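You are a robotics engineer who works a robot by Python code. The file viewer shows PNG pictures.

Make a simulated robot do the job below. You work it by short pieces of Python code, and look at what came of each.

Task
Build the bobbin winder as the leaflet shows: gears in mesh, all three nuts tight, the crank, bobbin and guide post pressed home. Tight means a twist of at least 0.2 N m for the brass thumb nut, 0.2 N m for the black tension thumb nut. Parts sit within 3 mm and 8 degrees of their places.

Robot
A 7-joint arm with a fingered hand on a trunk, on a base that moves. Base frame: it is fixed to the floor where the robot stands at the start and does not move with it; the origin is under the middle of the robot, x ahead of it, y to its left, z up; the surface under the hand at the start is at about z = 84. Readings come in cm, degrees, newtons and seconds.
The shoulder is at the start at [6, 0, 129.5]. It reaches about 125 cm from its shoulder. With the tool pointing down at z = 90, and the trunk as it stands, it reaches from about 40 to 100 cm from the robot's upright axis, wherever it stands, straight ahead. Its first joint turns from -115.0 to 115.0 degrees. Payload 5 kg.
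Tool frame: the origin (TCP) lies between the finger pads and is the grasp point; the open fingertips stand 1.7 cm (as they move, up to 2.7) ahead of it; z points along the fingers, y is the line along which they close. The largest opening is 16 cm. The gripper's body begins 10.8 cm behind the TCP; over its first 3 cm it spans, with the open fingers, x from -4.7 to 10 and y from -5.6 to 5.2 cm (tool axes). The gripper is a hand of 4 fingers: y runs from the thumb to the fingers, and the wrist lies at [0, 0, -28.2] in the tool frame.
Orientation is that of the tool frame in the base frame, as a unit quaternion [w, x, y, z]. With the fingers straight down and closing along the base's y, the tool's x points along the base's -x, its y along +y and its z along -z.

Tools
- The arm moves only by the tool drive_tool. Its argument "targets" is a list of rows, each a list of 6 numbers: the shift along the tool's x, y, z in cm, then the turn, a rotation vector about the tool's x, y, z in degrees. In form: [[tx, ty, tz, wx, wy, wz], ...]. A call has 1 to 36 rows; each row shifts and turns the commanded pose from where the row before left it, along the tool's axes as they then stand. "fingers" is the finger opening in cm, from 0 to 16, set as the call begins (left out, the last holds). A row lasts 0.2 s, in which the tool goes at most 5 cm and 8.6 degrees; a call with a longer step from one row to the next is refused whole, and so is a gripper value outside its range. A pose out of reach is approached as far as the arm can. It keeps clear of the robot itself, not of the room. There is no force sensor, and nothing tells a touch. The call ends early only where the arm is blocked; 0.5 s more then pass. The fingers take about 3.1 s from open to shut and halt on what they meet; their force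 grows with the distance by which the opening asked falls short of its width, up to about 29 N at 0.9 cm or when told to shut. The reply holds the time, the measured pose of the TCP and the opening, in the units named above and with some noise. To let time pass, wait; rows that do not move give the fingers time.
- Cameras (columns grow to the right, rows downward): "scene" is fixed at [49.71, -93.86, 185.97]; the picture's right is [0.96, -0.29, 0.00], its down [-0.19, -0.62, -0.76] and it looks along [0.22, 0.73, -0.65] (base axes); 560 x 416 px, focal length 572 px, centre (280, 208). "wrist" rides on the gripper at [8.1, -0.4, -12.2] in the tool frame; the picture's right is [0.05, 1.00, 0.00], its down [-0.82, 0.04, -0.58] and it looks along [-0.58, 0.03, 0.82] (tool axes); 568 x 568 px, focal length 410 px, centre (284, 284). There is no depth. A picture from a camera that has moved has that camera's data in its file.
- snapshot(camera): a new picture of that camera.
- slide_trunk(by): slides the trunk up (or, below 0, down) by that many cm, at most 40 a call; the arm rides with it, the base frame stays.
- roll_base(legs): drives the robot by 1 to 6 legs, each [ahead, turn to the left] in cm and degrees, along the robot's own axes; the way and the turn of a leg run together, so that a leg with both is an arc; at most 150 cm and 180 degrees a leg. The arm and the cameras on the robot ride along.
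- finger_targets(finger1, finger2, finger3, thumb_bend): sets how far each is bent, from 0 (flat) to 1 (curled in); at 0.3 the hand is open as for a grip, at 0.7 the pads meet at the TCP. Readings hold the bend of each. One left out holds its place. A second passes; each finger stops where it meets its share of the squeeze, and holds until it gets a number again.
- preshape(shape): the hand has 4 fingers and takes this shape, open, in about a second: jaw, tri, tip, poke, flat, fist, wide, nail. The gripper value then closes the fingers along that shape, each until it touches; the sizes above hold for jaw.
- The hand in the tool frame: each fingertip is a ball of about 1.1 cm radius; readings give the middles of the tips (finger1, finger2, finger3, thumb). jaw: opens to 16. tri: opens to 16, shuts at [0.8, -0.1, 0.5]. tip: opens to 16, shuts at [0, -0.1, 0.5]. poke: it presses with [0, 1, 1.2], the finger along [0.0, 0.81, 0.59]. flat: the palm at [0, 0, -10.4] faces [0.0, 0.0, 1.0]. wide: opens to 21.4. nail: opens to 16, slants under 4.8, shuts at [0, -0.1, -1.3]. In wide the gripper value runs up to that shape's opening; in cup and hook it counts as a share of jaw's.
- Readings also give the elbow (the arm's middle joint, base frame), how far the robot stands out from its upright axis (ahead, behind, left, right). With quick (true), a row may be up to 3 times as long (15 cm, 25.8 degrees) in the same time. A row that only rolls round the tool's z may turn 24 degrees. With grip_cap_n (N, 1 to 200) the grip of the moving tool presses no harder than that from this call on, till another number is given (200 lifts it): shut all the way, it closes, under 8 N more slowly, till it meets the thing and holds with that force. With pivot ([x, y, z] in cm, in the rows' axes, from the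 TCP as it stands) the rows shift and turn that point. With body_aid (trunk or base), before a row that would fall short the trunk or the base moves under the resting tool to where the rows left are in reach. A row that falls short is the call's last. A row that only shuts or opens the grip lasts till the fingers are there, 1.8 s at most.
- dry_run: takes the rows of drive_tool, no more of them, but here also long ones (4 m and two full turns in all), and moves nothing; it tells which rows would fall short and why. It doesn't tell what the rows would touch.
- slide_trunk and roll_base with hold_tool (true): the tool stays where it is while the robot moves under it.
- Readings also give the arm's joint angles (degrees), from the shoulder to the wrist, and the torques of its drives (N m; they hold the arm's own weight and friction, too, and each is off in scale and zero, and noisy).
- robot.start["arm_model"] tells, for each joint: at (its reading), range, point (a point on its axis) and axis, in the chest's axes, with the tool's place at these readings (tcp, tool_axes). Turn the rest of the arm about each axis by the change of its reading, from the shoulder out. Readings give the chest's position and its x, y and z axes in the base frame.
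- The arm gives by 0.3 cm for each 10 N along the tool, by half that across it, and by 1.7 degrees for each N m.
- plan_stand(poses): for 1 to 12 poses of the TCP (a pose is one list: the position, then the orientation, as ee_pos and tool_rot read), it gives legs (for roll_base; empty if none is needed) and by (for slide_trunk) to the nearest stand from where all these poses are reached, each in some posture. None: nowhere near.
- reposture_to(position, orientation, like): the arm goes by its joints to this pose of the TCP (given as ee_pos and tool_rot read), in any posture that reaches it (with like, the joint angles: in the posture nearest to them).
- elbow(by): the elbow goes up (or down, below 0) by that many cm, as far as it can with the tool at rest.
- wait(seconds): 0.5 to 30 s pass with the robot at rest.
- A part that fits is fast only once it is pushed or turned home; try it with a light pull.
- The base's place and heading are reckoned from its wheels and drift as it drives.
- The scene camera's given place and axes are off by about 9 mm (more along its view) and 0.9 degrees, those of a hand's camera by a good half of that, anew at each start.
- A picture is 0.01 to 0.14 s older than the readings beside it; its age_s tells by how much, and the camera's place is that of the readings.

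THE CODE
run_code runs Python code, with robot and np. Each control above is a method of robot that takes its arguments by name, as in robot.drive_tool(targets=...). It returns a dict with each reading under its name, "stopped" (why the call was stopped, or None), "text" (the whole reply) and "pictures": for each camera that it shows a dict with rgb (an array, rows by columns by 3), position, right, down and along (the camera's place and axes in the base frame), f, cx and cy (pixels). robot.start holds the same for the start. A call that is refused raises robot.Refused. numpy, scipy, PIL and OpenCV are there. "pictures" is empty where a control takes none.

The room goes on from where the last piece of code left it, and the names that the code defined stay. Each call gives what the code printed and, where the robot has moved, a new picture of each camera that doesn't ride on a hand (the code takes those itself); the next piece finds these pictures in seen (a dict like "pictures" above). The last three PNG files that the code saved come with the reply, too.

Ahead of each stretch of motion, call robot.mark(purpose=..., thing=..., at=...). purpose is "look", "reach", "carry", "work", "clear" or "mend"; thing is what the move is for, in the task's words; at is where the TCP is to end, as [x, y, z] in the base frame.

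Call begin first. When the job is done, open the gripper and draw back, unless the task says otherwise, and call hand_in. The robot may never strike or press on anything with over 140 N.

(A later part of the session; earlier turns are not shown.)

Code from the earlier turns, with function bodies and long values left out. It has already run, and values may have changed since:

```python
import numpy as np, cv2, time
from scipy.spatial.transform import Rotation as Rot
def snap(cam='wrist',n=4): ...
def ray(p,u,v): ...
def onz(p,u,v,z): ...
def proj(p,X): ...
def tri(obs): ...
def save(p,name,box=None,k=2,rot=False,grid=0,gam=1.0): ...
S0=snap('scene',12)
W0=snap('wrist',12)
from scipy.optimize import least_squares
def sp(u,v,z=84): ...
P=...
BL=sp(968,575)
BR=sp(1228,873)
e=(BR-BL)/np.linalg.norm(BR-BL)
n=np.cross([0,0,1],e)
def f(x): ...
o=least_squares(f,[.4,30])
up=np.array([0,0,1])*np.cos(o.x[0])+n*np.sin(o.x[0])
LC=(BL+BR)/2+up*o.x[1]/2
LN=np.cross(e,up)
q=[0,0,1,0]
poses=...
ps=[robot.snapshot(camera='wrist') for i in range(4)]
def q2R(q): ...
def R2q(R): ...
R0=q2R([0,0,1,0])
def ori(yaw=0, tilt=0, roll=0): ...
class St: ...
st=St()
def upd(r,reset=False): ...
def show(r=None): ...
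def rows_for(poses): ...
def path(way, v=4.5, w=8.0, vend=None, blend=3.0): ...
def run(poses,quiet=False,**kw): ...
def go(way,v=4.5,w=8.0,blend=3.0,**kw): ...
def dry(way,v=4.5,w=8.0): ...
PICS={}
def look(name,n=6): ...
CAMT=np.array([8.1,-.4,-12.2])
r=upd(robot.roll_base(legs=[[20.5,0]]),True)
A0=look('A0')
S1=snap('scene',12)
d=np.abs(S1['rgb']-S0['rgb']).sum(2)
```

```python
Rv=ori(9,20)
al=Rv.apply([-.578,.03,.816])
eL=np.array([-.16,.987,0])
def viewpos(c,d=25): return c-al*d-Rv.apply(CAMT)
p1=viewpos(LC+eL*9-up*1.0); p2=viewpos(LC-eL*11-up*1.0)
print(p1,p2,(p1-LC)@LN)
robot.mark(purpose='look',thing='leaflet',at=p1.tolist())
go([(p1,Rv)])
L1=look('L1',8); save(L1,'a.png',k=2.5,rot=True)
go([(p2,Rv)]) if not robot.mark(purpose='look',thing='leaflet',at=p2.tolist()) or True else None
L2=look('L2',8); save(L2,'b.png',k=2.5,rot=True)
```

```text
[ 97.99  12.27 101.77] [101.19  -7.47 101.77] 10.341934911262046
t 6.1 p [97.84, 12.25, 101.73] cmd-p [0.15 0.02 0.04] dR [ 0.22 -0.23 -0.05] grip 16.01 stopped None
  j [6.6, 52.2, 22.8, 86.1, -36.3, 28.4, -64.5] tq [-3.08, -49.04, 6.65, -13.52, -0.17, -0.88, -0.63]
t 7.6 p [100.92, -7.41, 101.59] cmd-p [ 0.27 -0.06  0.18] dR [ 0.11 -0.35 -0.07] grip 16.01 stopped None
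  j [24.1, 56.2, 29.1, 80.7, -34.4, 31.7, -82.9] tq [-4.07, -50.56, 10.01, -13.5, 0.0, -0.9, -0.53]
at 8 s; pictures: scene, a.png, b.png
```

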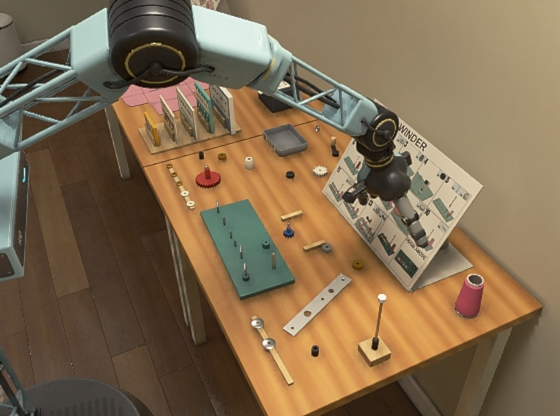

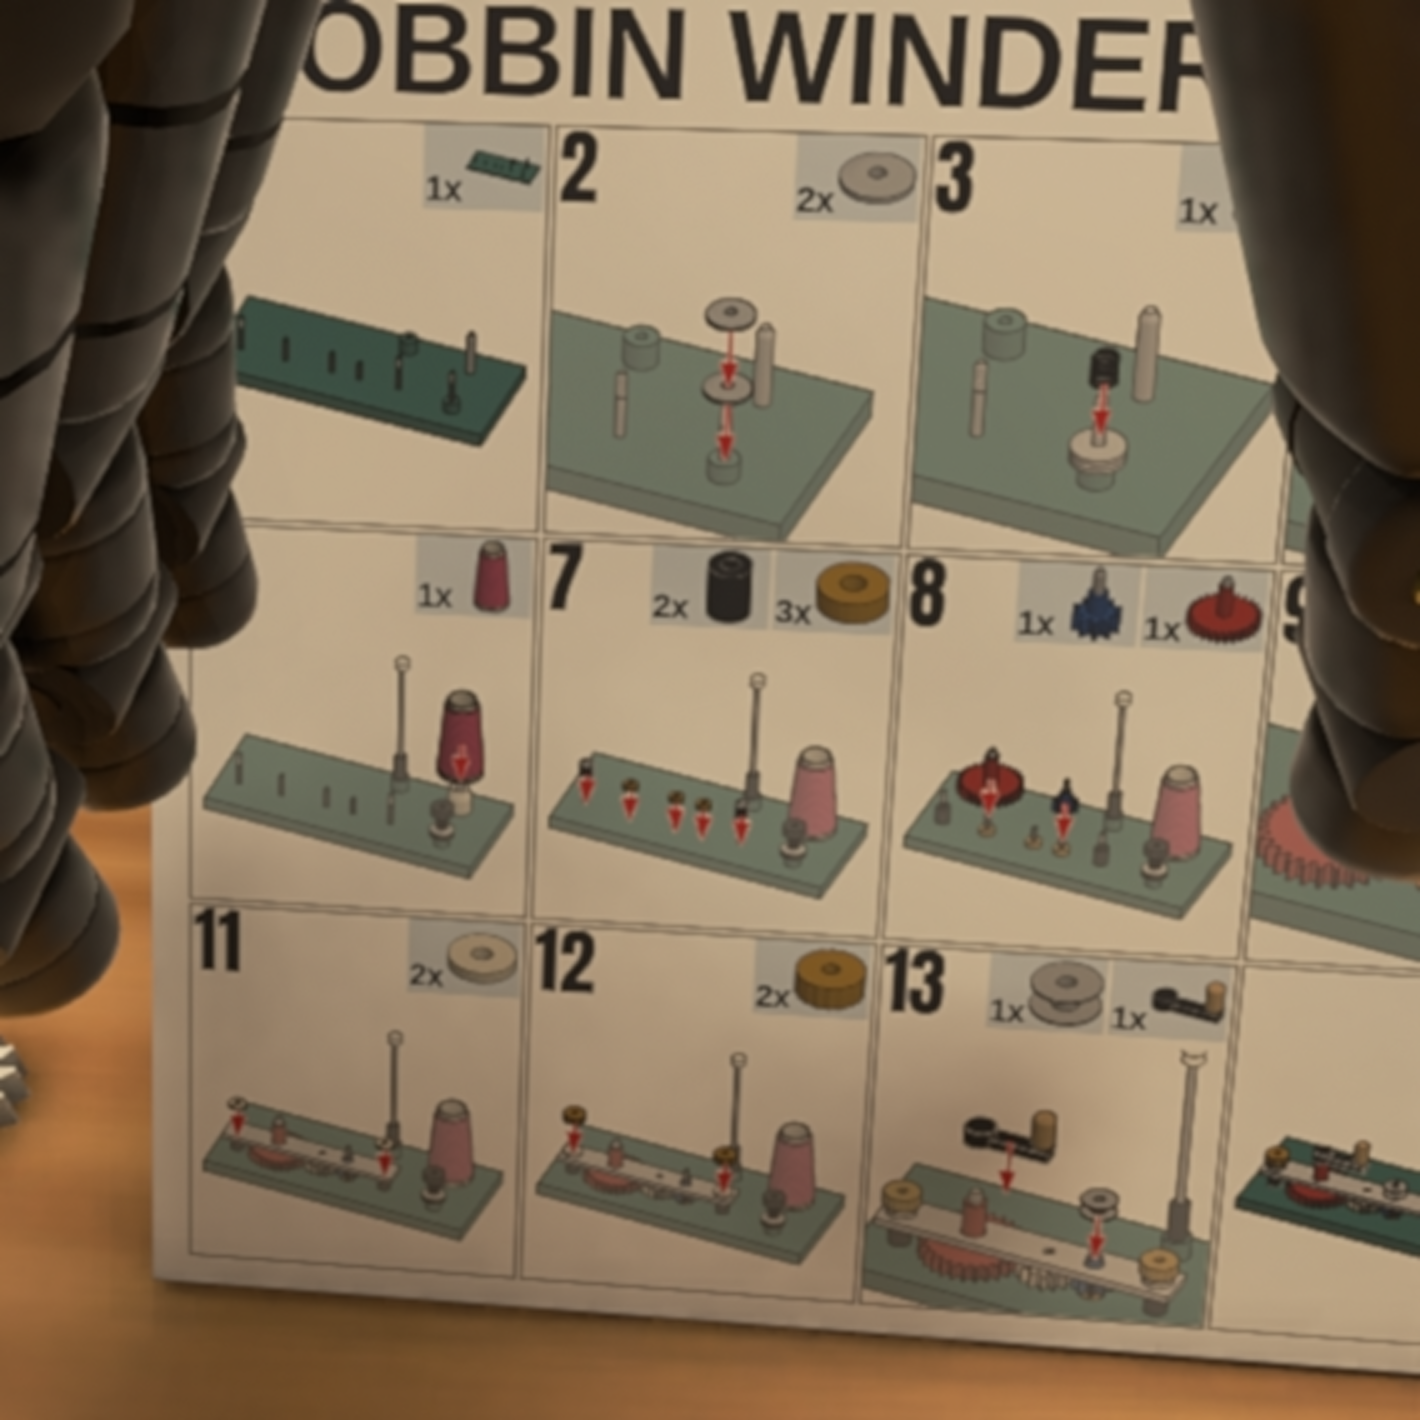

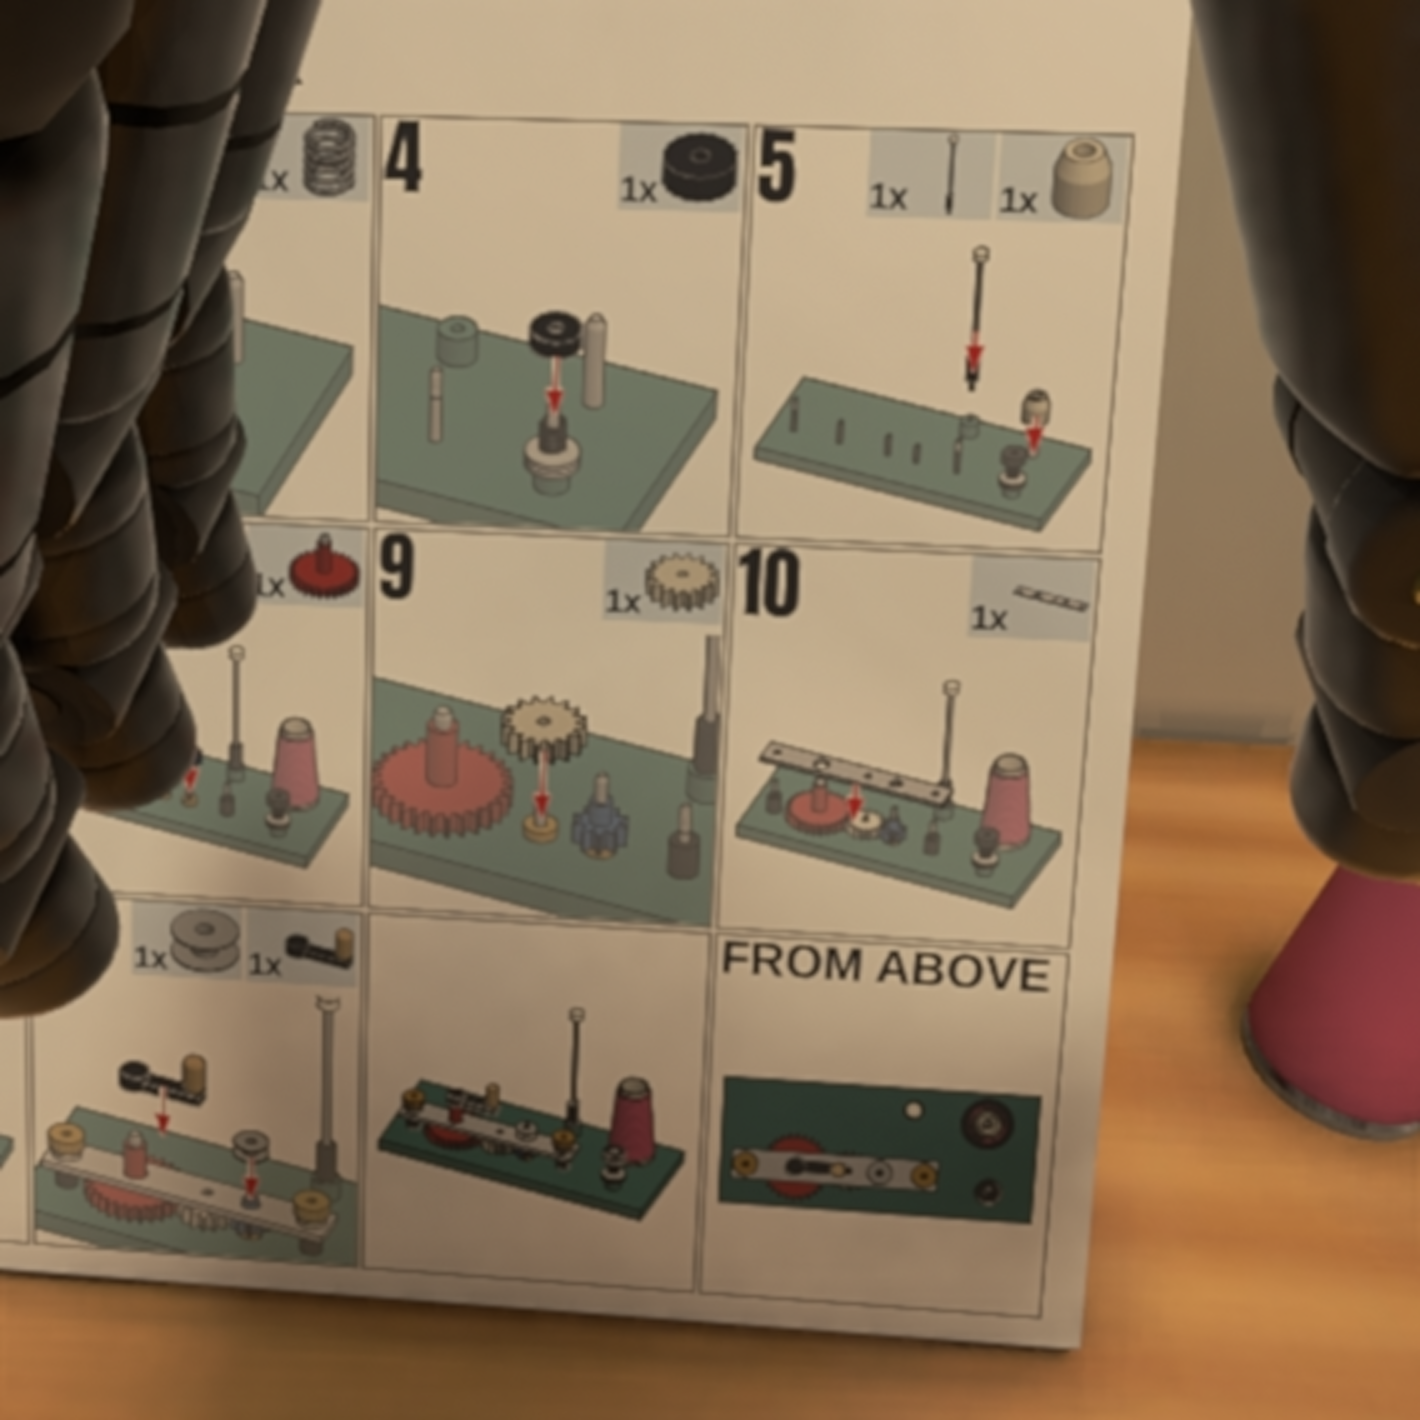

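```python
for k in ('A0','L1','L2'):
    p=PICS[k]; print(k,p['tR'].inv().apply(p['position']-p['tp']),np.round(p['tR'].inv().apply(p['along']),4).tolist(),np.round(p['tR'].inv().apply(p['right']),4).tolist())
YD=-81
robot.mark(purpose='look',thing='floor ahead of the base, and the winder base',at=[59,6,106])
go([([85,-3,107],ori(-20,8)),([59,6,106],ori(YD))])
F0=look('F0'); save(F0,'a.png',k=2.2,gam=0.7,grid=50)
save(L2,'b.png',(130,360,440,540),5,rot=True) if False else None
```

```text
A0 [  8.13  -0.51 -12.15] [-0.5777, 0.0291, 0.8157] [0.0511, 0.9987, 0.0006]
L1 [  8.    -0.51 -12.24] [-0.5745, 0.0304, 0.818] [0.052, 0.9987, -0.0005]
L2 [  8.06  -0.42 -12.26] [-0.5765, 0.0289, 0.8165] [0.0497, 0.9988, -0.0003]
t 10.6 p [58.93, 5.98, 105.98] cmd-p [0.07 0.02 0.02] dR [0.05 0.41 0.24] grip 16.01 stopped None
  j [-0.2, 22.2, 8.2, 133.2, -7.6, 24.6, 5.8] tq [-3.89, -27.17, 2.36, -9.37, -0.01, -0.06, -0.63]
at 11 s; pictures: scene, a.png
```

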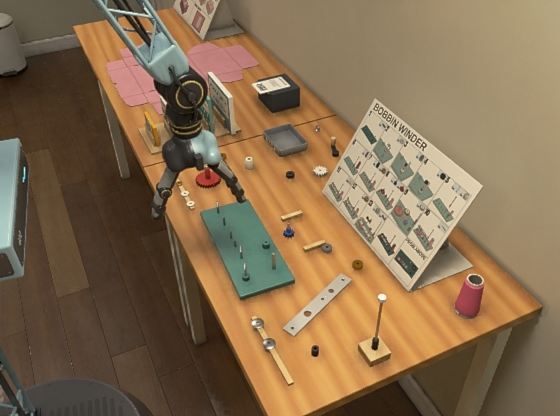

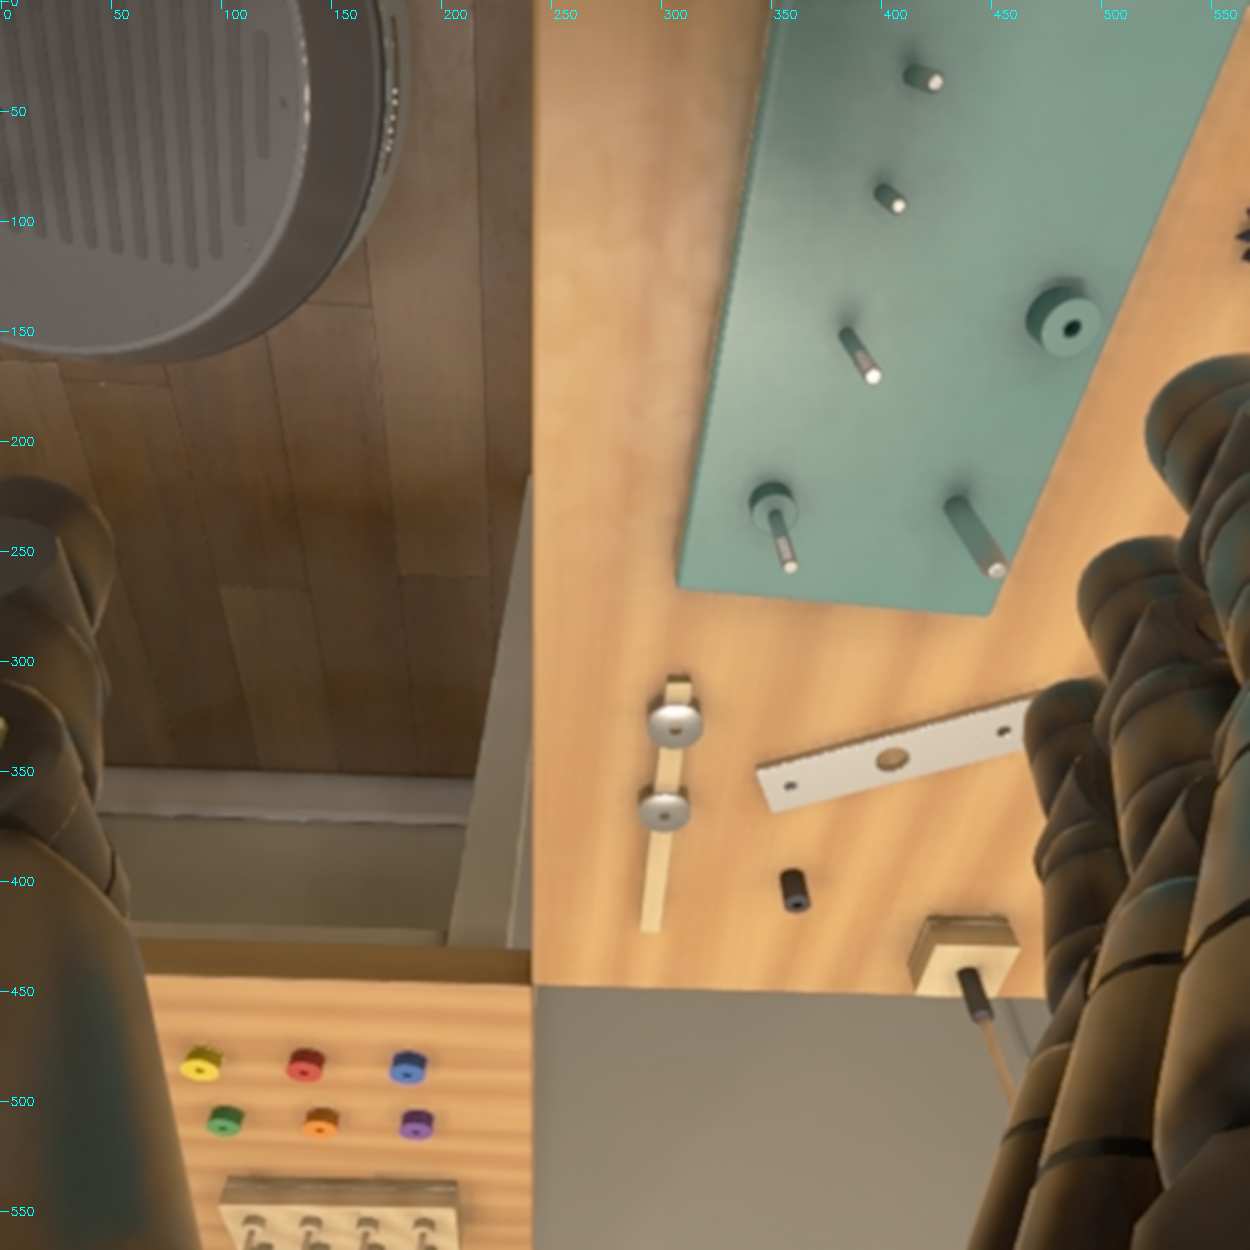

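```python
save(F0,'a.png',(0,0,250,260),5,gam=0.55,grid=20)
for nm,(u,v,z) in {'sideA':(240,447,84),'sideB':(66,442,84),'edgeA':(243,10,84),'edgeB':(242,440,84),'leg':(240,216,0)}.items(): print(nm,onz(F0,u,v,z))
for z in (5,15,25,30): print(z,[onz(F0,u,v,z)[:2] for u,v in [(186,40),(172,40),(140,45),(150,130),(60,164),(0,158)]])
print(st.r['text'])
```

```text
sideA [ 62.02 -38.74  84.  ]
sideB [ 38.06 -42.26  84.  ]
edgeA [54.81 12.44 84.  ]
edgeB [ 62.05 -37.04  84.  ]
leg [ 56.12 -44.91   0.  ]
5 [array([37.02,  0.45]), array([33.77, -0.22]), array([26.36, -2.82]), array([ 29.08, -22.32]), array([  4.73, -36.73]), array([-11.27, -38.32])]
15 [array([38.8 ,  1.64]), array([35.84,  1.02]), array([29.08, -1.34]), array([ 31.56, -19.12]), array([  9.36, -32.26]), array([ -5.22, -33.7 ])]
25 [array([40.58,  2.83]), array([37.9 ,  2.27]), array([31.8 ,  0.13]), array([ 34.04, -15.92]), array([ 13.99, -27.79]), array([  0.82, -29.09])]
30 [array([41.47,  3.42]), array([38.94,  2.89]), array([33.16,  0.87]), array([ 35.28, -14.32]), array([ 16.31, -25.55]), array([  3.85, -26.78])]
clock: 10.6
ee_pos: [58.93, 5.98, 105.98]
tool_rot: [0.003, 0.651, 0.759, 0.002]
grip_width: 16.01
shape: jaw
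bend: [0.3, 0.3, 0.3, 0.3]
fingertips: [[2.97, 8.97, 0.66], [0.01, 9.02, 0.55], [-3.01, 9.05, 0.61], [0.01, -9.26, 0.4]]
joint angles: [-0.2, 22.2, 8.2, 133.2, -7.6, 24.6, 5.8]
joint torques: [-3.89, -27.17, 2.36, -9.37, -0.01, -0.06, -0.63]
elbow: [36.1, 0.55, 173.98]
joints allow a turn about the tool's z of: [240.0, -230.0]
trunk travel left (down, up): [-65.0, 34.0]
robot x, y, heading: [7.24, -0.21, -0.1]
stands out: [62.5, 31.0, 35.0, 35.0]
chest position: [7.23, 0.05, 129.64]
chest axes: [[1.0, -0.001, 0.0001], [0.001, 1.0, -0.0001], [-0.0001, 0.0001, 1.0]]
at 11 s; pictures: a.png
```

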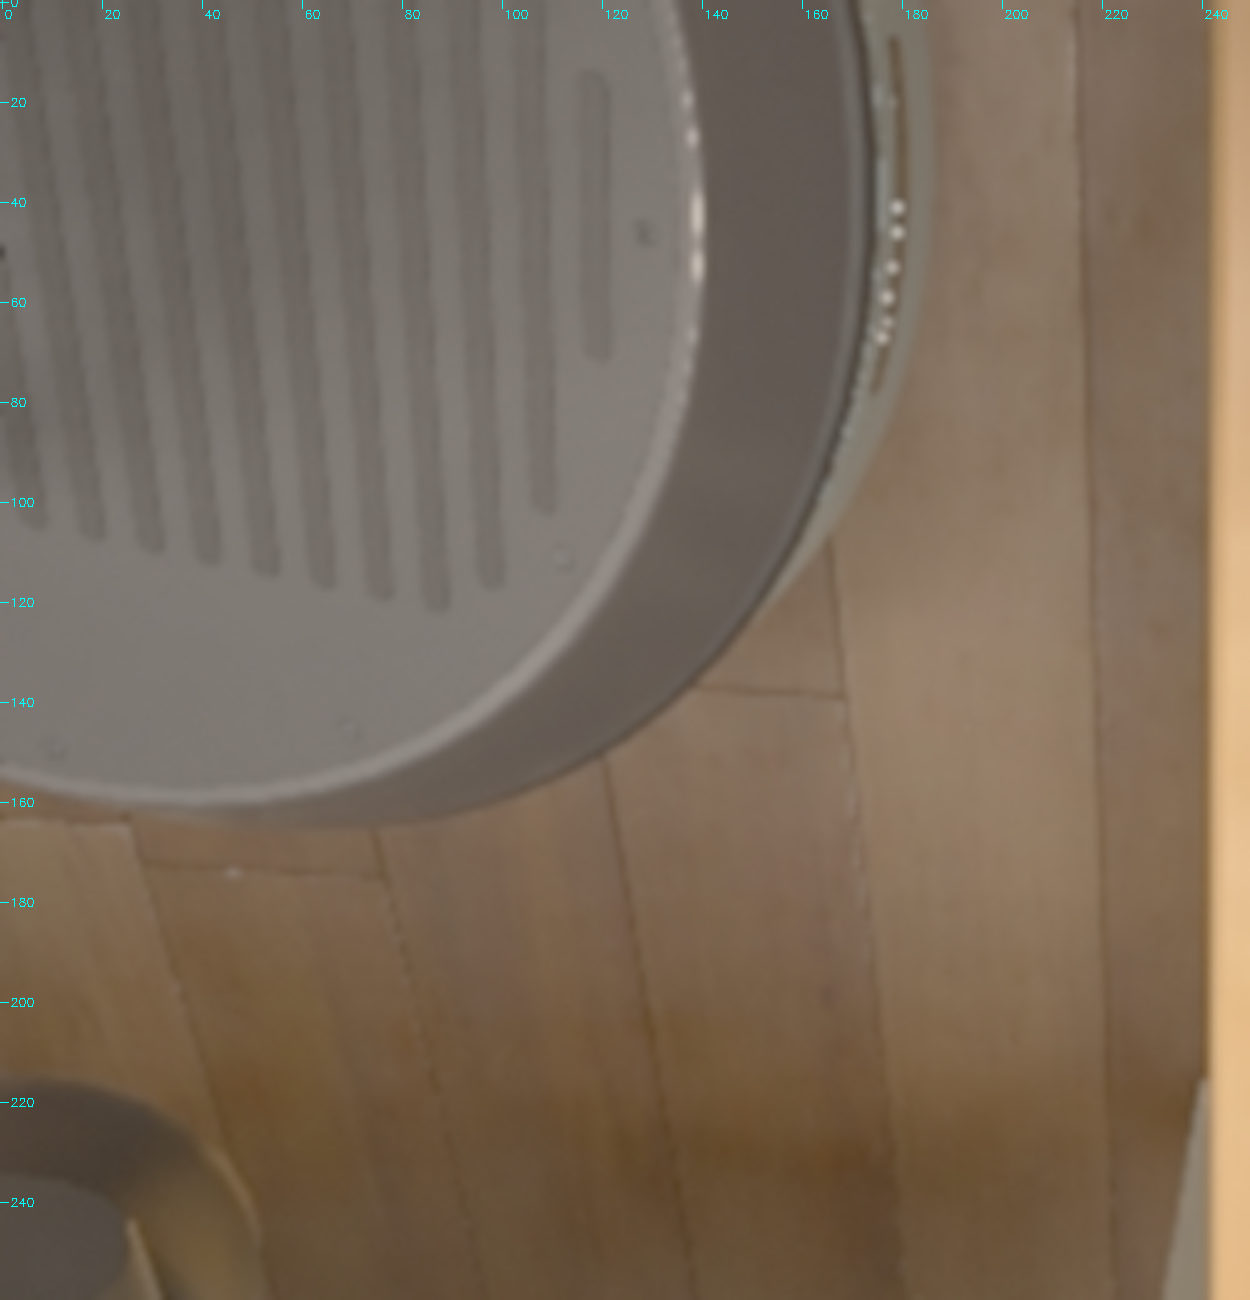

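```python
a=robot.snapshot(camera='wrist')['pictures']['wrist']['rgb'].astype(float);b=robot.snapshot(camera='wrist')['pictures']['wrist']['rgb'].astype(float);print('noise',(a-b).std())
PICS['W0']=W0
save(F0,'a.png',(290,10,530,290),5,grid=20)
save(A0,'b.png',(340,300,568,568),5,grid=20)
save(W0,'c.png',(0,50,240,310),5,grid=20)
```

```text
noise 3.685597987629933
at 11 s; pictures: a.png, b.png, c.png
```

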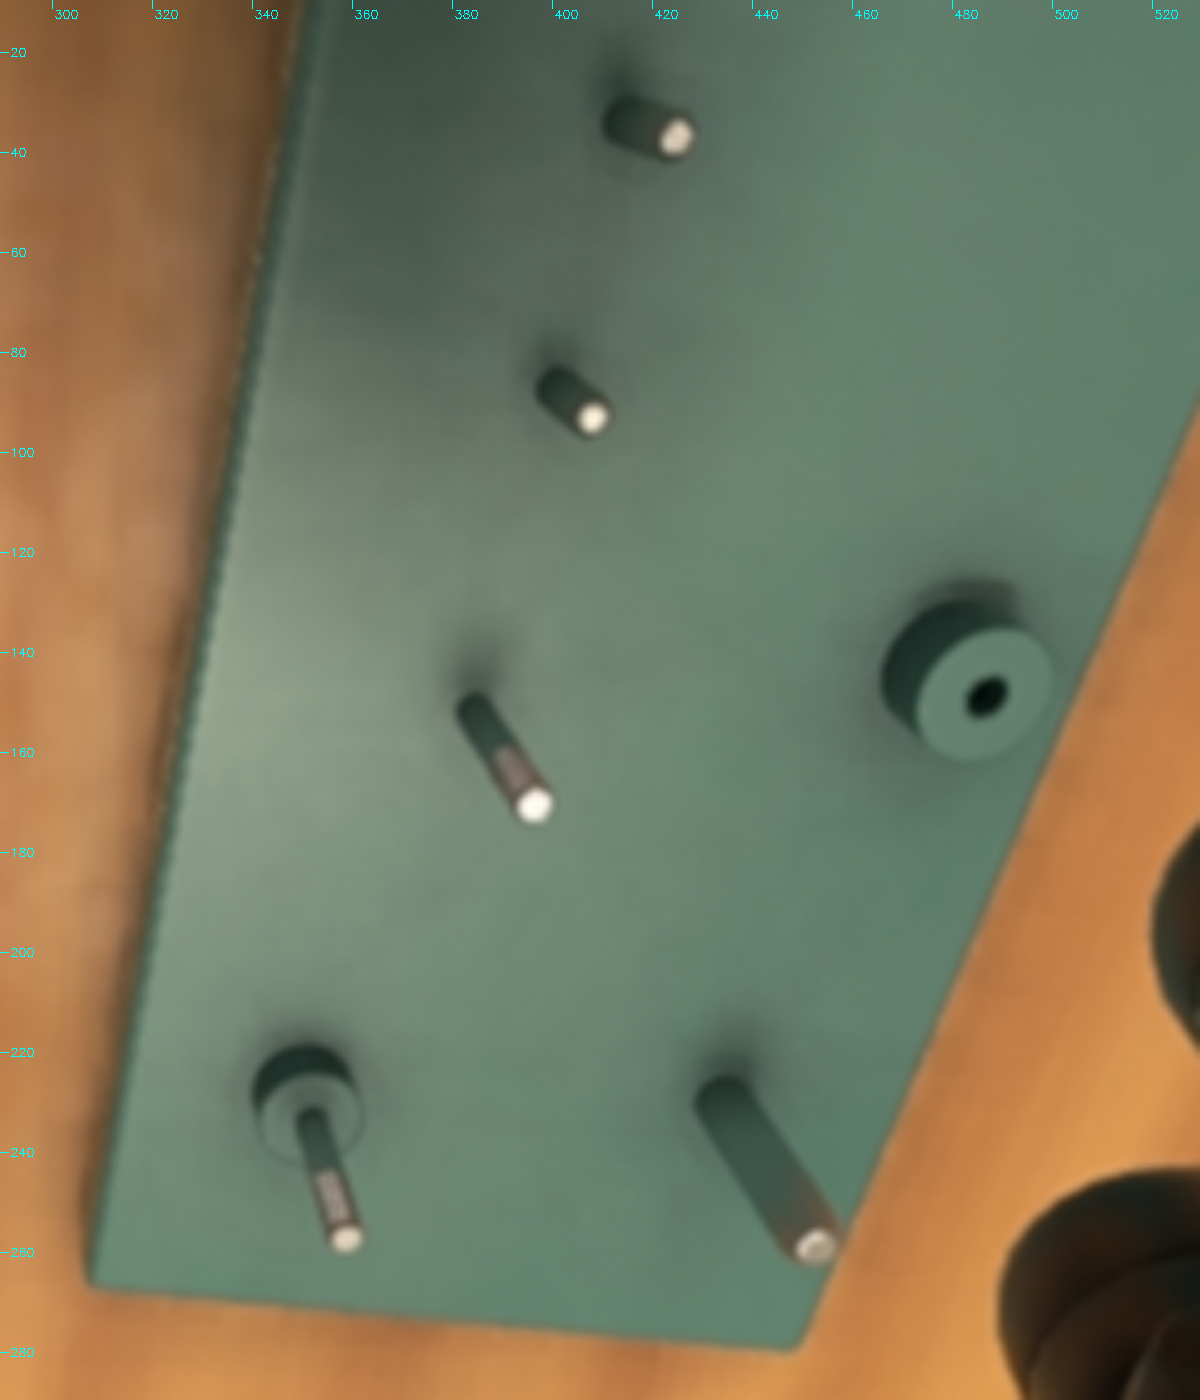

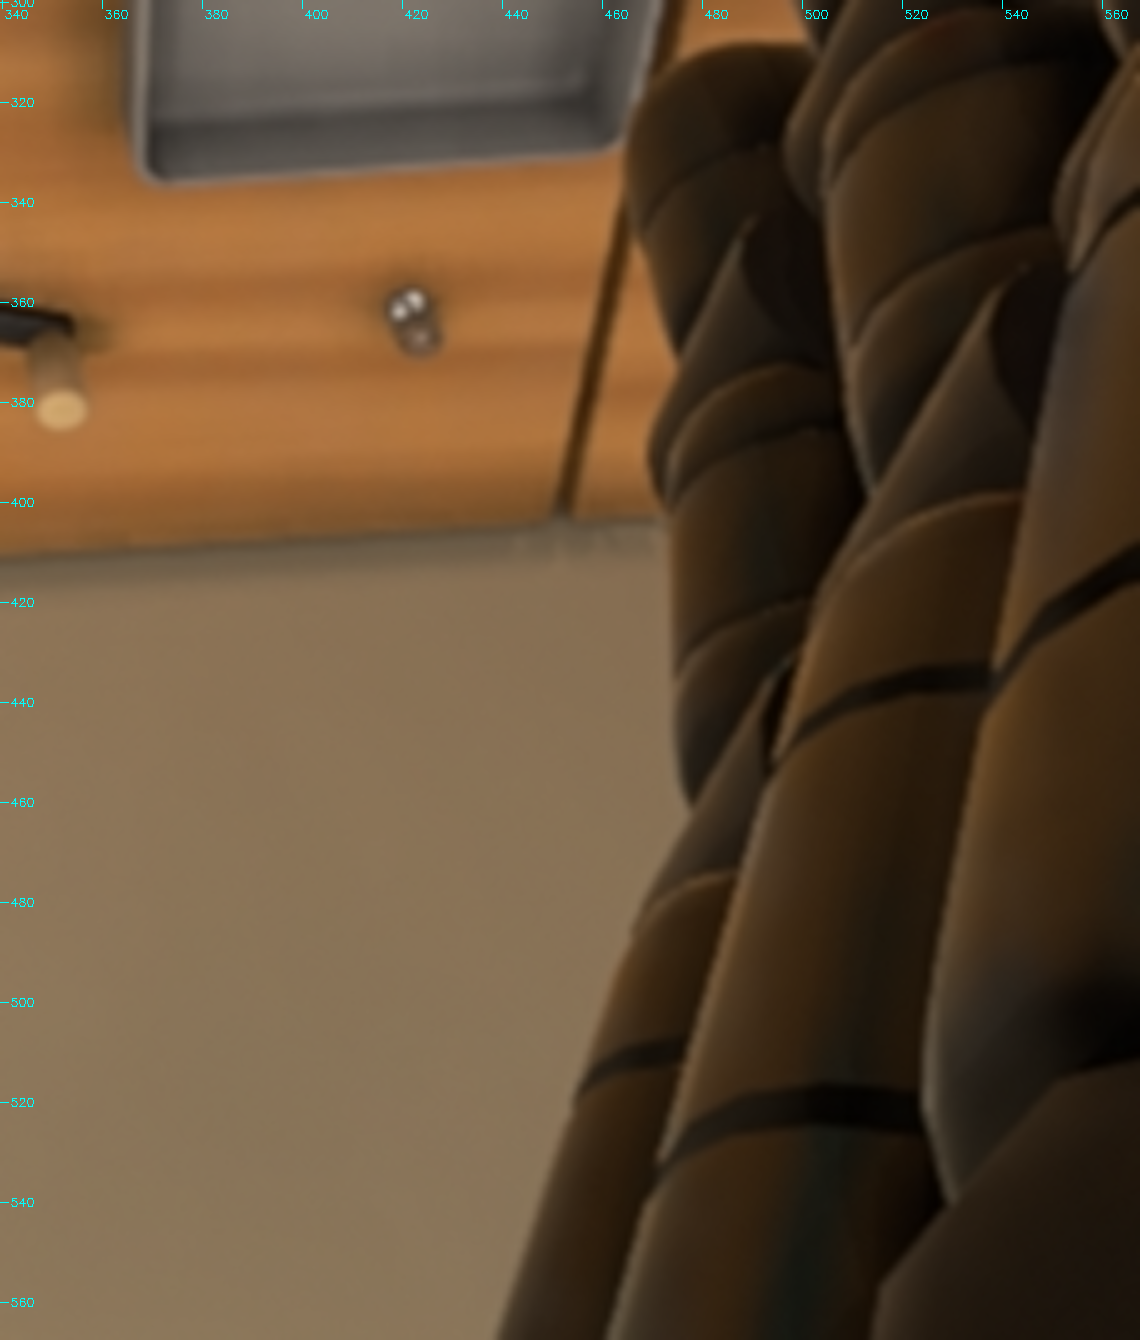

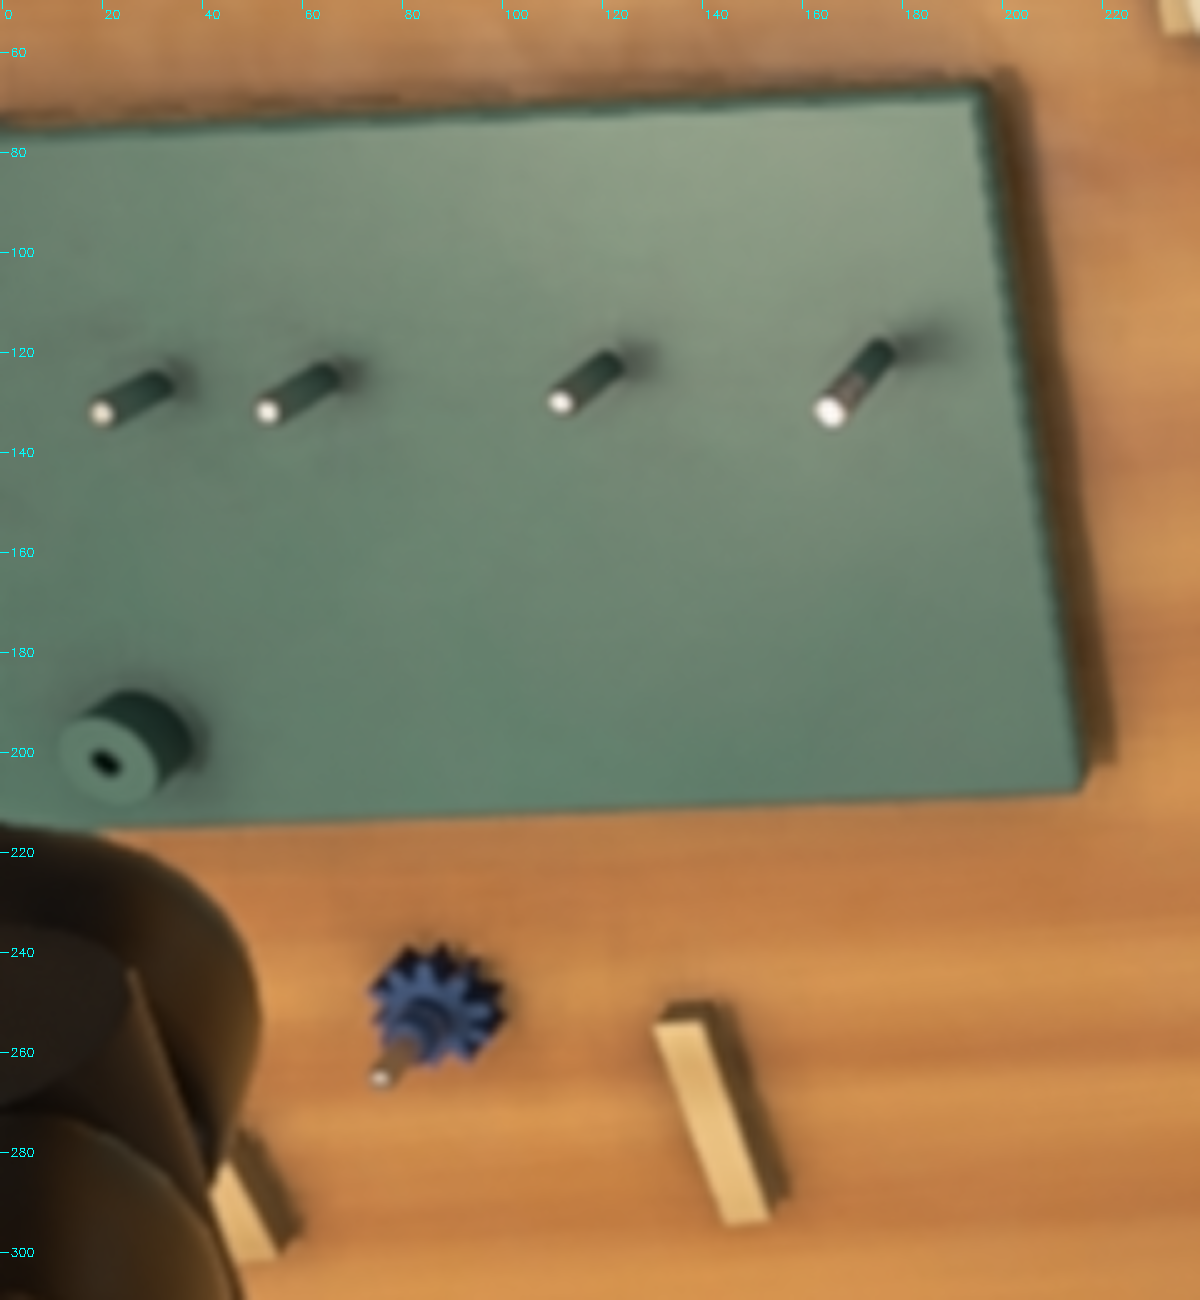

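```python
from scipy.sparse import lil_matrix
PICS['S']=S1
def gray(p): return p['rgb'].astype(np.float32)@np.array([.3,.5,.2],np.float32)
def blob(p,u,v,r=3.5,sign=1):
    g=gray(p)*sign
    for it in range(5):
        x0,y0=int(round(u)),int(round(v)); R=int(r+2)
        ys,xs=np.mgrid[max(y0-R,0):min(y0+R+1,g.shape[0]),max(x0-R,0):min(x0+R+1,g.shape[1])]
        w=g[ys,xs]; m=np.hypot(xs-u,ys-v)<=r+.5
        hi=w[m].max(); lo=np.percentile(w[m],25); ww=np.clip(w-(lo+.4*(hi-lo)),0,None)*m
        u,v=(ww*xs).sum()/ww.sum(),(ww*ys).sum()/ww.sum()
    return u,v
OBS={}
def ob(view,name,u,v,sign=0,r=3.5,s=None):
    if sign:
        u2,v2=blob(PICS[view],u,v,r,sign)
        if np.hypot(u2-u,v2-v)>1.5: print('blob moved',view,name,u,v,u2,v2)
        else: u,v=u2,v2
    OBS[(view,name)]=(u,v,s or (0.3 if sign else 0.6))
for n,(u,v,sg) in dict(ax2=(424.8,37,1),ax3=(408,93,1),studR=(396.4,170.6,1),tstud=(358.8,257.2,1),conepin=(452.8,259,0),socket=(487,149,-1),cFR=(307.2,266.8,0),cBR=(449,280.2,0),plA=(358.7,356.9,-1),plBig=(405.1,344.6,0),plId=(456,331.9,-1),spacerR=(361.9,410.5,0),disc1=(306.5,329.8,0),disc2=(301.5,369.3,0)).items(): ob('F0',n,u,v,sg,4.5)
for n,(u,v,sg) in dict(studL=(165.6,132,1),ax1=(111.8,130,1),ax2=(53.2,132,1),ax3=(19.8,132.2,1),socket=(20.8,202.2,-1),cBL=(215.6,208,0),cFL=(194.6,69.6,0),blue=(75.6,265.2,1)).items(): ob('W0',n,u,v,sg)
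for n,(u,v,sg) in dict(red=(711,293,0),white=(723,516,-1),black=(563,627,-1),idler=(542,722,-1),brassL=(859,398,-1),spacerL=(941,292,-1),handle=(690,828,0),ww1=(499,96,-1),ww2=(611,85,-1),bw1=(730,71,0),bw2=(841,59,-1),bw3=(953,46,-1)).items(): ob('W0',n,u/2-.25,v/2-.25,sg)
for n,(u,v,sg) in dict(studL=(823,1065,1),ax1=(944,1062,1),ax2=(1076,1057,1),blue=(1017,725,1),cBL=(712,857,0),red=(398,1024,0),white=(391,738,-1),black=(567,601,-1),idler=(590,490,-1),brassL=(238,876,-1),spacerL=(143,1008,-1),handle=(431,371,0)).items(): ob('A0',n,(1135.5-u)/2-.5,(1135.5-v)/2-.5,sg)
for n,(u,v) in dict(cFL=(251,512),cBL=(489,446),cFR=(453,936),cBR=(723,848),socket=(580,661),conepin=(618,718),studL=(336,459),ax1=(369,538),ax2=(403,606),ax3=(424,652),studR=(452,683),tstud=(474,771),plA=(712,1089),plBig=(787,1018),plId=(863,944),plBl=(905,904),plB=(965,848),spacerR=(826,1187),disc1=(539,1063),disc2=(595,1164),white=(495,244),black=(701,319),idler=(851,301),brassL=(361,228),red=(283,282),blue=(692,567),handle=(917,139),ww1=(203,467),ww2=(174,416),spacerL=(256,212)).items(): ob('S',n,150+(u+.5)/5-.5,110+(v+.5)/5-.5,0,s=0.5)
# leaflet correspondences through the plane
def Hplane(p,c,e1,e2):
    K=np.array([[p['f'],0,p['cx']],[0,p['f'],p['cy']],[0,0,1]]);Rc=np.array([p['right'],p['down'],p['along']])
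    return K@Rc@np.c_[e1,e2,c-p['position']]
sc=14.;T=np.array([[1/sc,0,-21],[0,-1/sc,15],[0,0,1]])
def rect(v,H=None):
    H=Hplane(PICS[v],LC,e,up)@T if H is None else H
    g=gray(PICS[v]); w=cv2.warpPerspective(g,H,(588,420),flags=cv2.INTER_CUBIC|cv2.WARP_INVERSE_MAP)
    return w,H
rs={v:rect(v) for v in ('L1','L2','A0','W0')}
save(np.dstack([np.vstack([np.hstack([rs['L1'][0],rs['L2'][0]]),np.hstack([rs['A0'][0],rs['W0'][0]])])]*3),'a.png',k=1.2,grid=50)
```

```text
at 11 s; pictures: a.png
```

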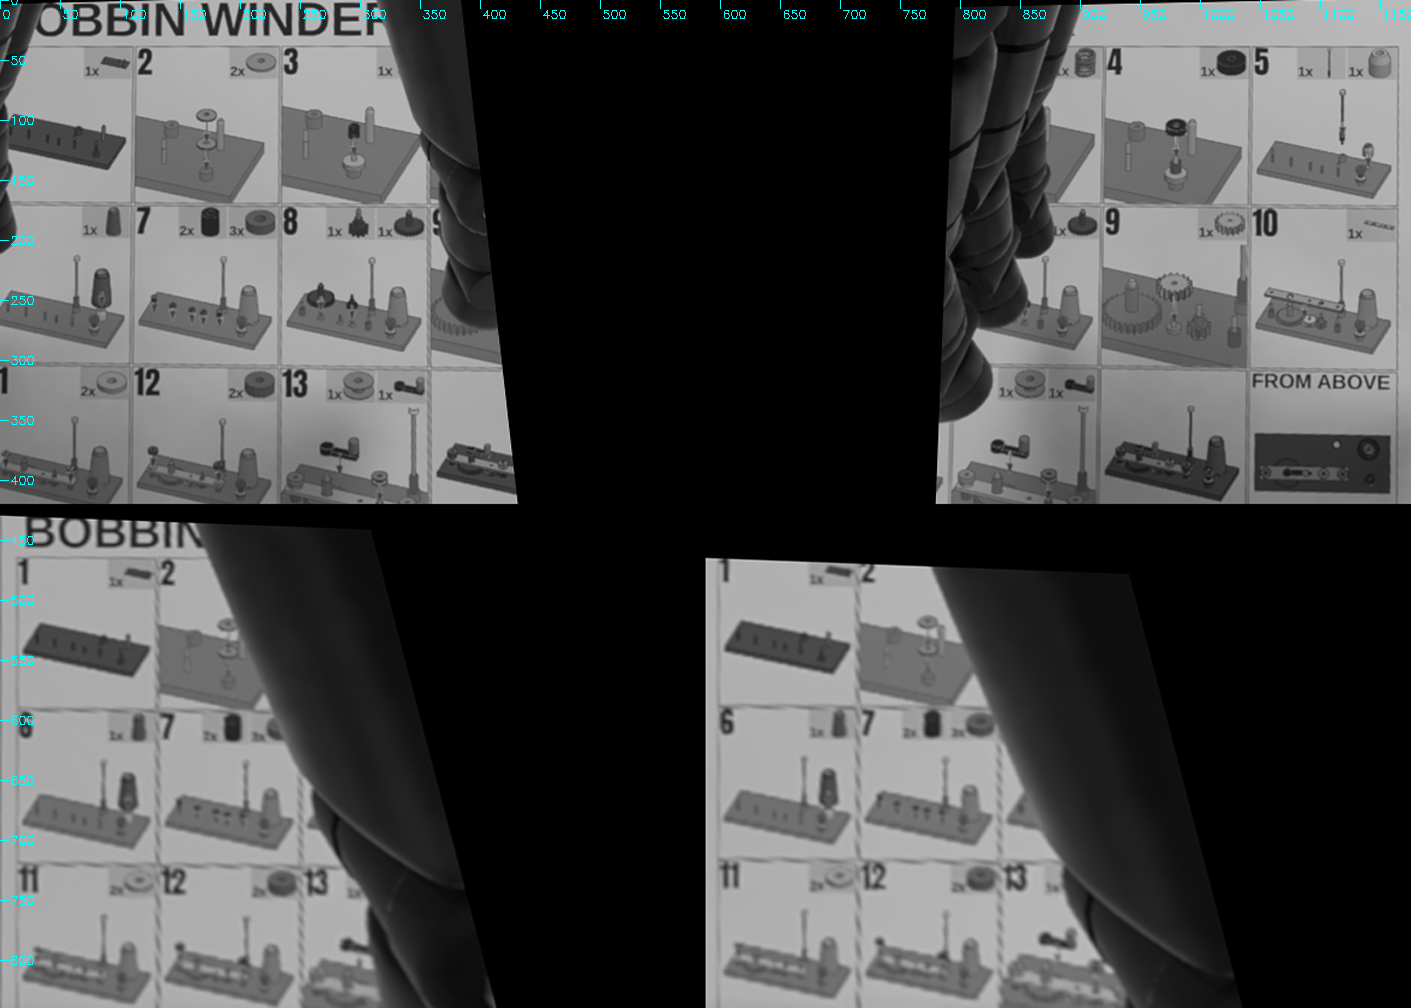

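```python
rs['S']=rect('S')
def match(a,b,x,y,h=16,srch=32,blur=0):
    A=cv2.GaussianBlur(a,(0,0),blur) if blur else a
    t=A[y-h:y+h+1,x-h:x+h+1]; x0=max(x-h-srch,0);y0=max(y-h-srch,0)
    res=cv2.matchTemplate(b[y0:y+h+srch+1,x0:x+h+srch+1],t,cv2.TM_CCOEFF_NORMED)
    j,i=np.unravel_index(res.argmax(),res.shape)
    if not(0<i<res.shape[1]-1 and 0<j<res.shape[0]-1): return None,0
    dx=(res[j,i-1]-res[j,i+1])/(2*(res[j,i-1]-2*res[j,i]+res[j,i+1]));dy=(res[j-1,i]-res[j+1,i])/(2*(res[j-1,i]-2*res[j,i]+res[j+1,i]))
    return (x0+i+h+dx,y0+j+h+dy),res.max()
def Hm(H,x,y): q=H@[x,y,1]; return q[0]/q[2],q[1]/q[2]
fl={'A0':[(108,52),(95,125),(100,185),(175,184),(85,240),(207,255),(108,319),(228,319),(83,388),(207,390),(172,110)],'L2':[(340,185),(298,320),(340,322),(283,374),(316,400),(331,255),(385,382)]}
fl['W0']=fl['A0'];fl['S']=fl['A0']+fl['L2']
for v,pts in fl.items():
    for x,y in pts:
        m,c=match(rs['L1'][0],rs[v][0],x,y,blur={'L2':0,'S':2.5}.get(v,1.5))
        if c>0.85:
            nm=f'lf{x}_{y}'; OBS[('L1',nm)]=(*Hm(rs['L1'][1],x,y),.4); OBS[(v,nm)]=(*Hm(rs[v][1],*m),.4)
        else: print('skip',v,x,y,c)
def Rcam(p): return Rot.from_matrix(np.array([p['right'],p['down'],p['along']]).T)
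CAL=dict(m=np.zeros(6),d={},X={})
def truecam(v,m=None,d=None):
    p=PICS[v] if isinstance(v,str) else v
    m=CAL['m'] if m is None else m
    d=(CAL['d'].get(v,np.zeros(6)) if isinstance(v,str) else np.zeros(6)) if d is None else d
    R=Rcam(p); pos=np.array(p['position'],float)
    if p['f']<500:
        tcp=pos+R.apply(TCP_C)
        pos=pos+R.apply(m[:3]); R=R*Rot.from_rotvec(np.radians(m[3:]))
    else: tcp=pos
    D=Rot.from_rotvec(np.radians(d[3:])); pos=tcp+D.apply(pos-tcp)+d[:3]; M=(D*R).as_matrix()
    q=dict(p); q.update(position=pos,right=M[:,0],down=M[:,1],along=M[:,2]); return q
# nominal mount from the start data
pw=robot.start['pictures']['wrist']
RTC=R0.inv()*Rcam(pw); PTC=np.array([8.12,-.43,-12.22]); TCP_C=RTC.inv().apply(-PTC)
PRI={'S':[1,1,1,1,1,1],'W0':[1,1,.06,.1,.1,.6]}
ZP={}   # height priors
def ba(verbose=True,extra=None):
    cnt={}
    for (v,n) in OBS: cnt[n]=cnt.get(n,0)+1
    names=sorted(n for n in cnt if cnt[n]>1); ks=[k for k in OBS if cnt[k[1]]>1]; views=sorted({k[0] for k in ks})
    X0=[CAL['X'][n] if n in CAL['X'] else tri([(truecam(v),*OBS[(v,m)][:2]) for (v,m) in ks if m==n])[0] for n in names]
    x0=np.r_[CAL['m'],np.ravel([CAL['d'].get(v,np.zeros(6)) for v in views]),np.ravel(X0)]
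    nv=len(views); ni={n:i for i,n in enumerate(names)}
    byv={v:[k for k in ks if k[0]==v] for v in views}
    arr={v:(np.array([ni[k[1]] for k in byv[v]]),np.array([OBS[k] for k in byv[v]])) for v in views}
    def f(x):
        m=x[:6];X=x[6+6*nv:].reshape(-1,3);out=[]
        for i,v in enumerate(views):
            idx,o=arr[v]; out.append(((proj(truecam(v,m,x[6+6*i:12+6*i]),X[idx])-o[:,:2])/o[:,2:]).ravel())
        for i,v in enumerate(views): out.append(x[6+6*i:12+6*i]/np.array(PRI.get(v,[.05]*3+[.12]*3)))
        out.append(m/np.array([.4]*3+[.4]*3))
        if extra: out.append(np.array(extra({n:X[ni[n]] for n in names},m)))
        return np.concatenate(out)
    o=least_squares(f,x0,loss='soft_l1',f_scale=2)
    x=o.x; CAL['m']=x[:6]
    for i,v in enumerate(views): CAL['d'][v]=x[6+6*i:12+6*i]
    for n in names: CAL['X'][n]=x[6+6*nv:].reshape(-1,3)[ni[n]]
    sd=np.sqrt(np.diag(np.linalg.inv(o.jac.T@o.jac)))
    CAL['sd']={n:sd[6+6*nv:].reshape(-1,3)[ni[n]] for n in names}
    if verbose:
        print('mount',x[:6],'sd',sd[:6],'cost',o.cost,len(o.fun))
        for v in views[-14:]: print(' ',v,CAL['d'][v])
        for k in ks:
            r_=proj(truecam(k[0]),CAL['X'][k[1]])-OBS[k][:2]
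            if np.hypot(*r_)>2.5*OBS[k][2]: print('  res',k,r_)
def pts(names=None):
    for n in names or CAL['X']:
        if not n.startswith('lf'): print(n,CAL['X'][n],CAL['sd'][n])
ba();pts()
```

```text
skip A0 172 110 0.77409714
skip W0 108 52 0.42085034
mount [ 0.31  0.19  0.24  0.03  0.28 -0.02] sd [0.11 0.24 0.26 0.15 0.12 0.15] cost 11.280573773829845 310
  A0 [-0.01  0.    0.01  0.01  0.03 -0.02]
  F0 [ 0.   -0.   -0.   -0.02 -0.    0.03]
  L1 [ 0.01  0.01  0.02  0.05 -0.01 -0.02]
  L2 [-0.01 -0.01 -0.01 -0.04  0.01  0.03]
  S [-0.47  1.07 -0.03  0.44  0.89 -0.27]
  W0 [-0.01 -0.16 -0.02 -0.01  0.   -0.14]
ax1 [66.36 18.87 88.64] [0.09 0.09 0.4 ]
ax2 [66.86 13.39 88.48] [0.09 0.07 0.38]
ax3 [67.17 10.1  88.1 ] [0.1  0.08 0.38]
black [89.83 35.54 85.53] [0.15 0.11 0.4 ]
blue [81.71 11.84 88.28] [0.12 0.1  0.37]
brassL [72.78 50.94 85.52] [0.12 0.15 0.46]
cBL [74.85 27.57 85.91] [0.11 0.09 0.41]
cBR [78.   -4.95 85.88] [0.15 0.13 0.38]
cFL [61.39 26.27 85.76] [0.09 0.09 0.43]
cFR [64.35 -6.29 85.74] [0.13 0.14 0.38]
conepin [74.24 -0.1  90.92] [0.13 0.11 0.37]
disc1 [ 66.26 -14.27  85.37] [0.15 0.16 0.37]
disc2 [ 67.13 -20.22  85.39] [0.17 0.17 0.37]
handle [107.33  46.21  87.74] [0.23 0.18 0.41]
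idler [98.74 34.49 85.45] [0.17 0.13 0.39]
plA [ 73.23 -17.54  84.81] [0.16 0.16 0.37]
plBig [ 77.73 -14.74  84.76] [0.16 0.15 0.37]
plId [ 82.41 -11.79  84.83] [0.16 0.14 0.37]
red [66.38 41.17 89.6 ] [0.09 0.11 0.44]
socket [74.51  7.66 87.6 ] [0.12 0.09 0.38]
spacerL [66.71 53.24 86.34] [0.1  0.17 0.46]
spacerR [ 75.83 -24.93  86.24] [0.18 0.18 0.36]
studL [65.88 24.13 90.03] [0.08 0.08 0.4 ]
studR [67.61  5.47 90.16] [0.11 0.1  0.39]
tstud [66.95 -1.4  90.99] [0.12 0.12 0.38]
white [79.65 44.16 87.28] [0.13 0.12 0.43]
ww1 [59.47 31.18 85.49] [0.08 0.08 0.44]
ww2 [58.71 36.11 85.55] [0.08 0.09 0.46]
at 11 s; pictures: none, as the robot has not moved
```

```python
robot.mark(purpose='reach',thing='first tension disc',at=[66.3,-14.3,86.2])
r=upd(robot.preshape(shape='tip')); print(r['fingertips'],r['bend'])
go([([66.26,-14.27,108],ori(YD))],fingers=4.2)
r=robot.slide_trunk(by=-15); upd(r); st.cp=st.cp+[0,0,-15]; print(r['text'])
D1=look('D1'); save(D1,'a.png',k=2.2,grid=50)
S=snap('scene',6); save(S,'b.png',(170,170,370,380),6)
```

```text
[[2.94, 12.35, -1.35], [0.01, 9.02, 0.55], [-2.91, 12.36, -1.26], [-0.03, -9.3, 0.43]] [0.03, 0.3, 0.03, 0.26]
t 13.4 p [66.32, -14.33, 107.95] cmd-p [-0.06  0.06  0.05] dR [-0.17  0.15  0.08] grip 7.05 stopped None
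  j [22.0, 26.7, 8.0, 120.4, -6.2, 33.2, -18.6] tq [-3.83, -34.39, 2.15, -10.63, 0.02, -0.29, -0.6]
clock: 16.1
ee_pos: [66.26, -14.25, 92.94]
tool_rot: [0.002, 0.649, 0.76, 0.001]
grip_width: 4.21
shape: tip
bend: [0.03, 0.6, 0.01, 0.59]
fingertips: [[3.13, 12.21, -1.23], [-0.03, 3.05, 0.61], [-3.06, 12.55, -1.56], [0.06, -3.45, 0.43]]
joint angles: [22.4, 26.6, 8.6, 120.5, -6.8, 33.1, -18.0]
joint torques: [-4.31, -33.11, 2.2, -11.33, -0.14, -0.35, -0.5]
elbow: [37.68, -9.53, 157.24]
trunk travel left (down, up): [-50.0, 49.0]
robot x, y, heading: [7.24, -0.21, -0.1]
stands out: [73.5, 31.0, 35.0, 35.0]
chest position: [7.3, -0.03, 114.53]
chest axes: [[1.0, -0.001, -0.0001], [0.001, 1.0, 0.0], [0.0001, 0.0, 1.0]]
at 16 s; pictures: scene, a.png, b.png
```

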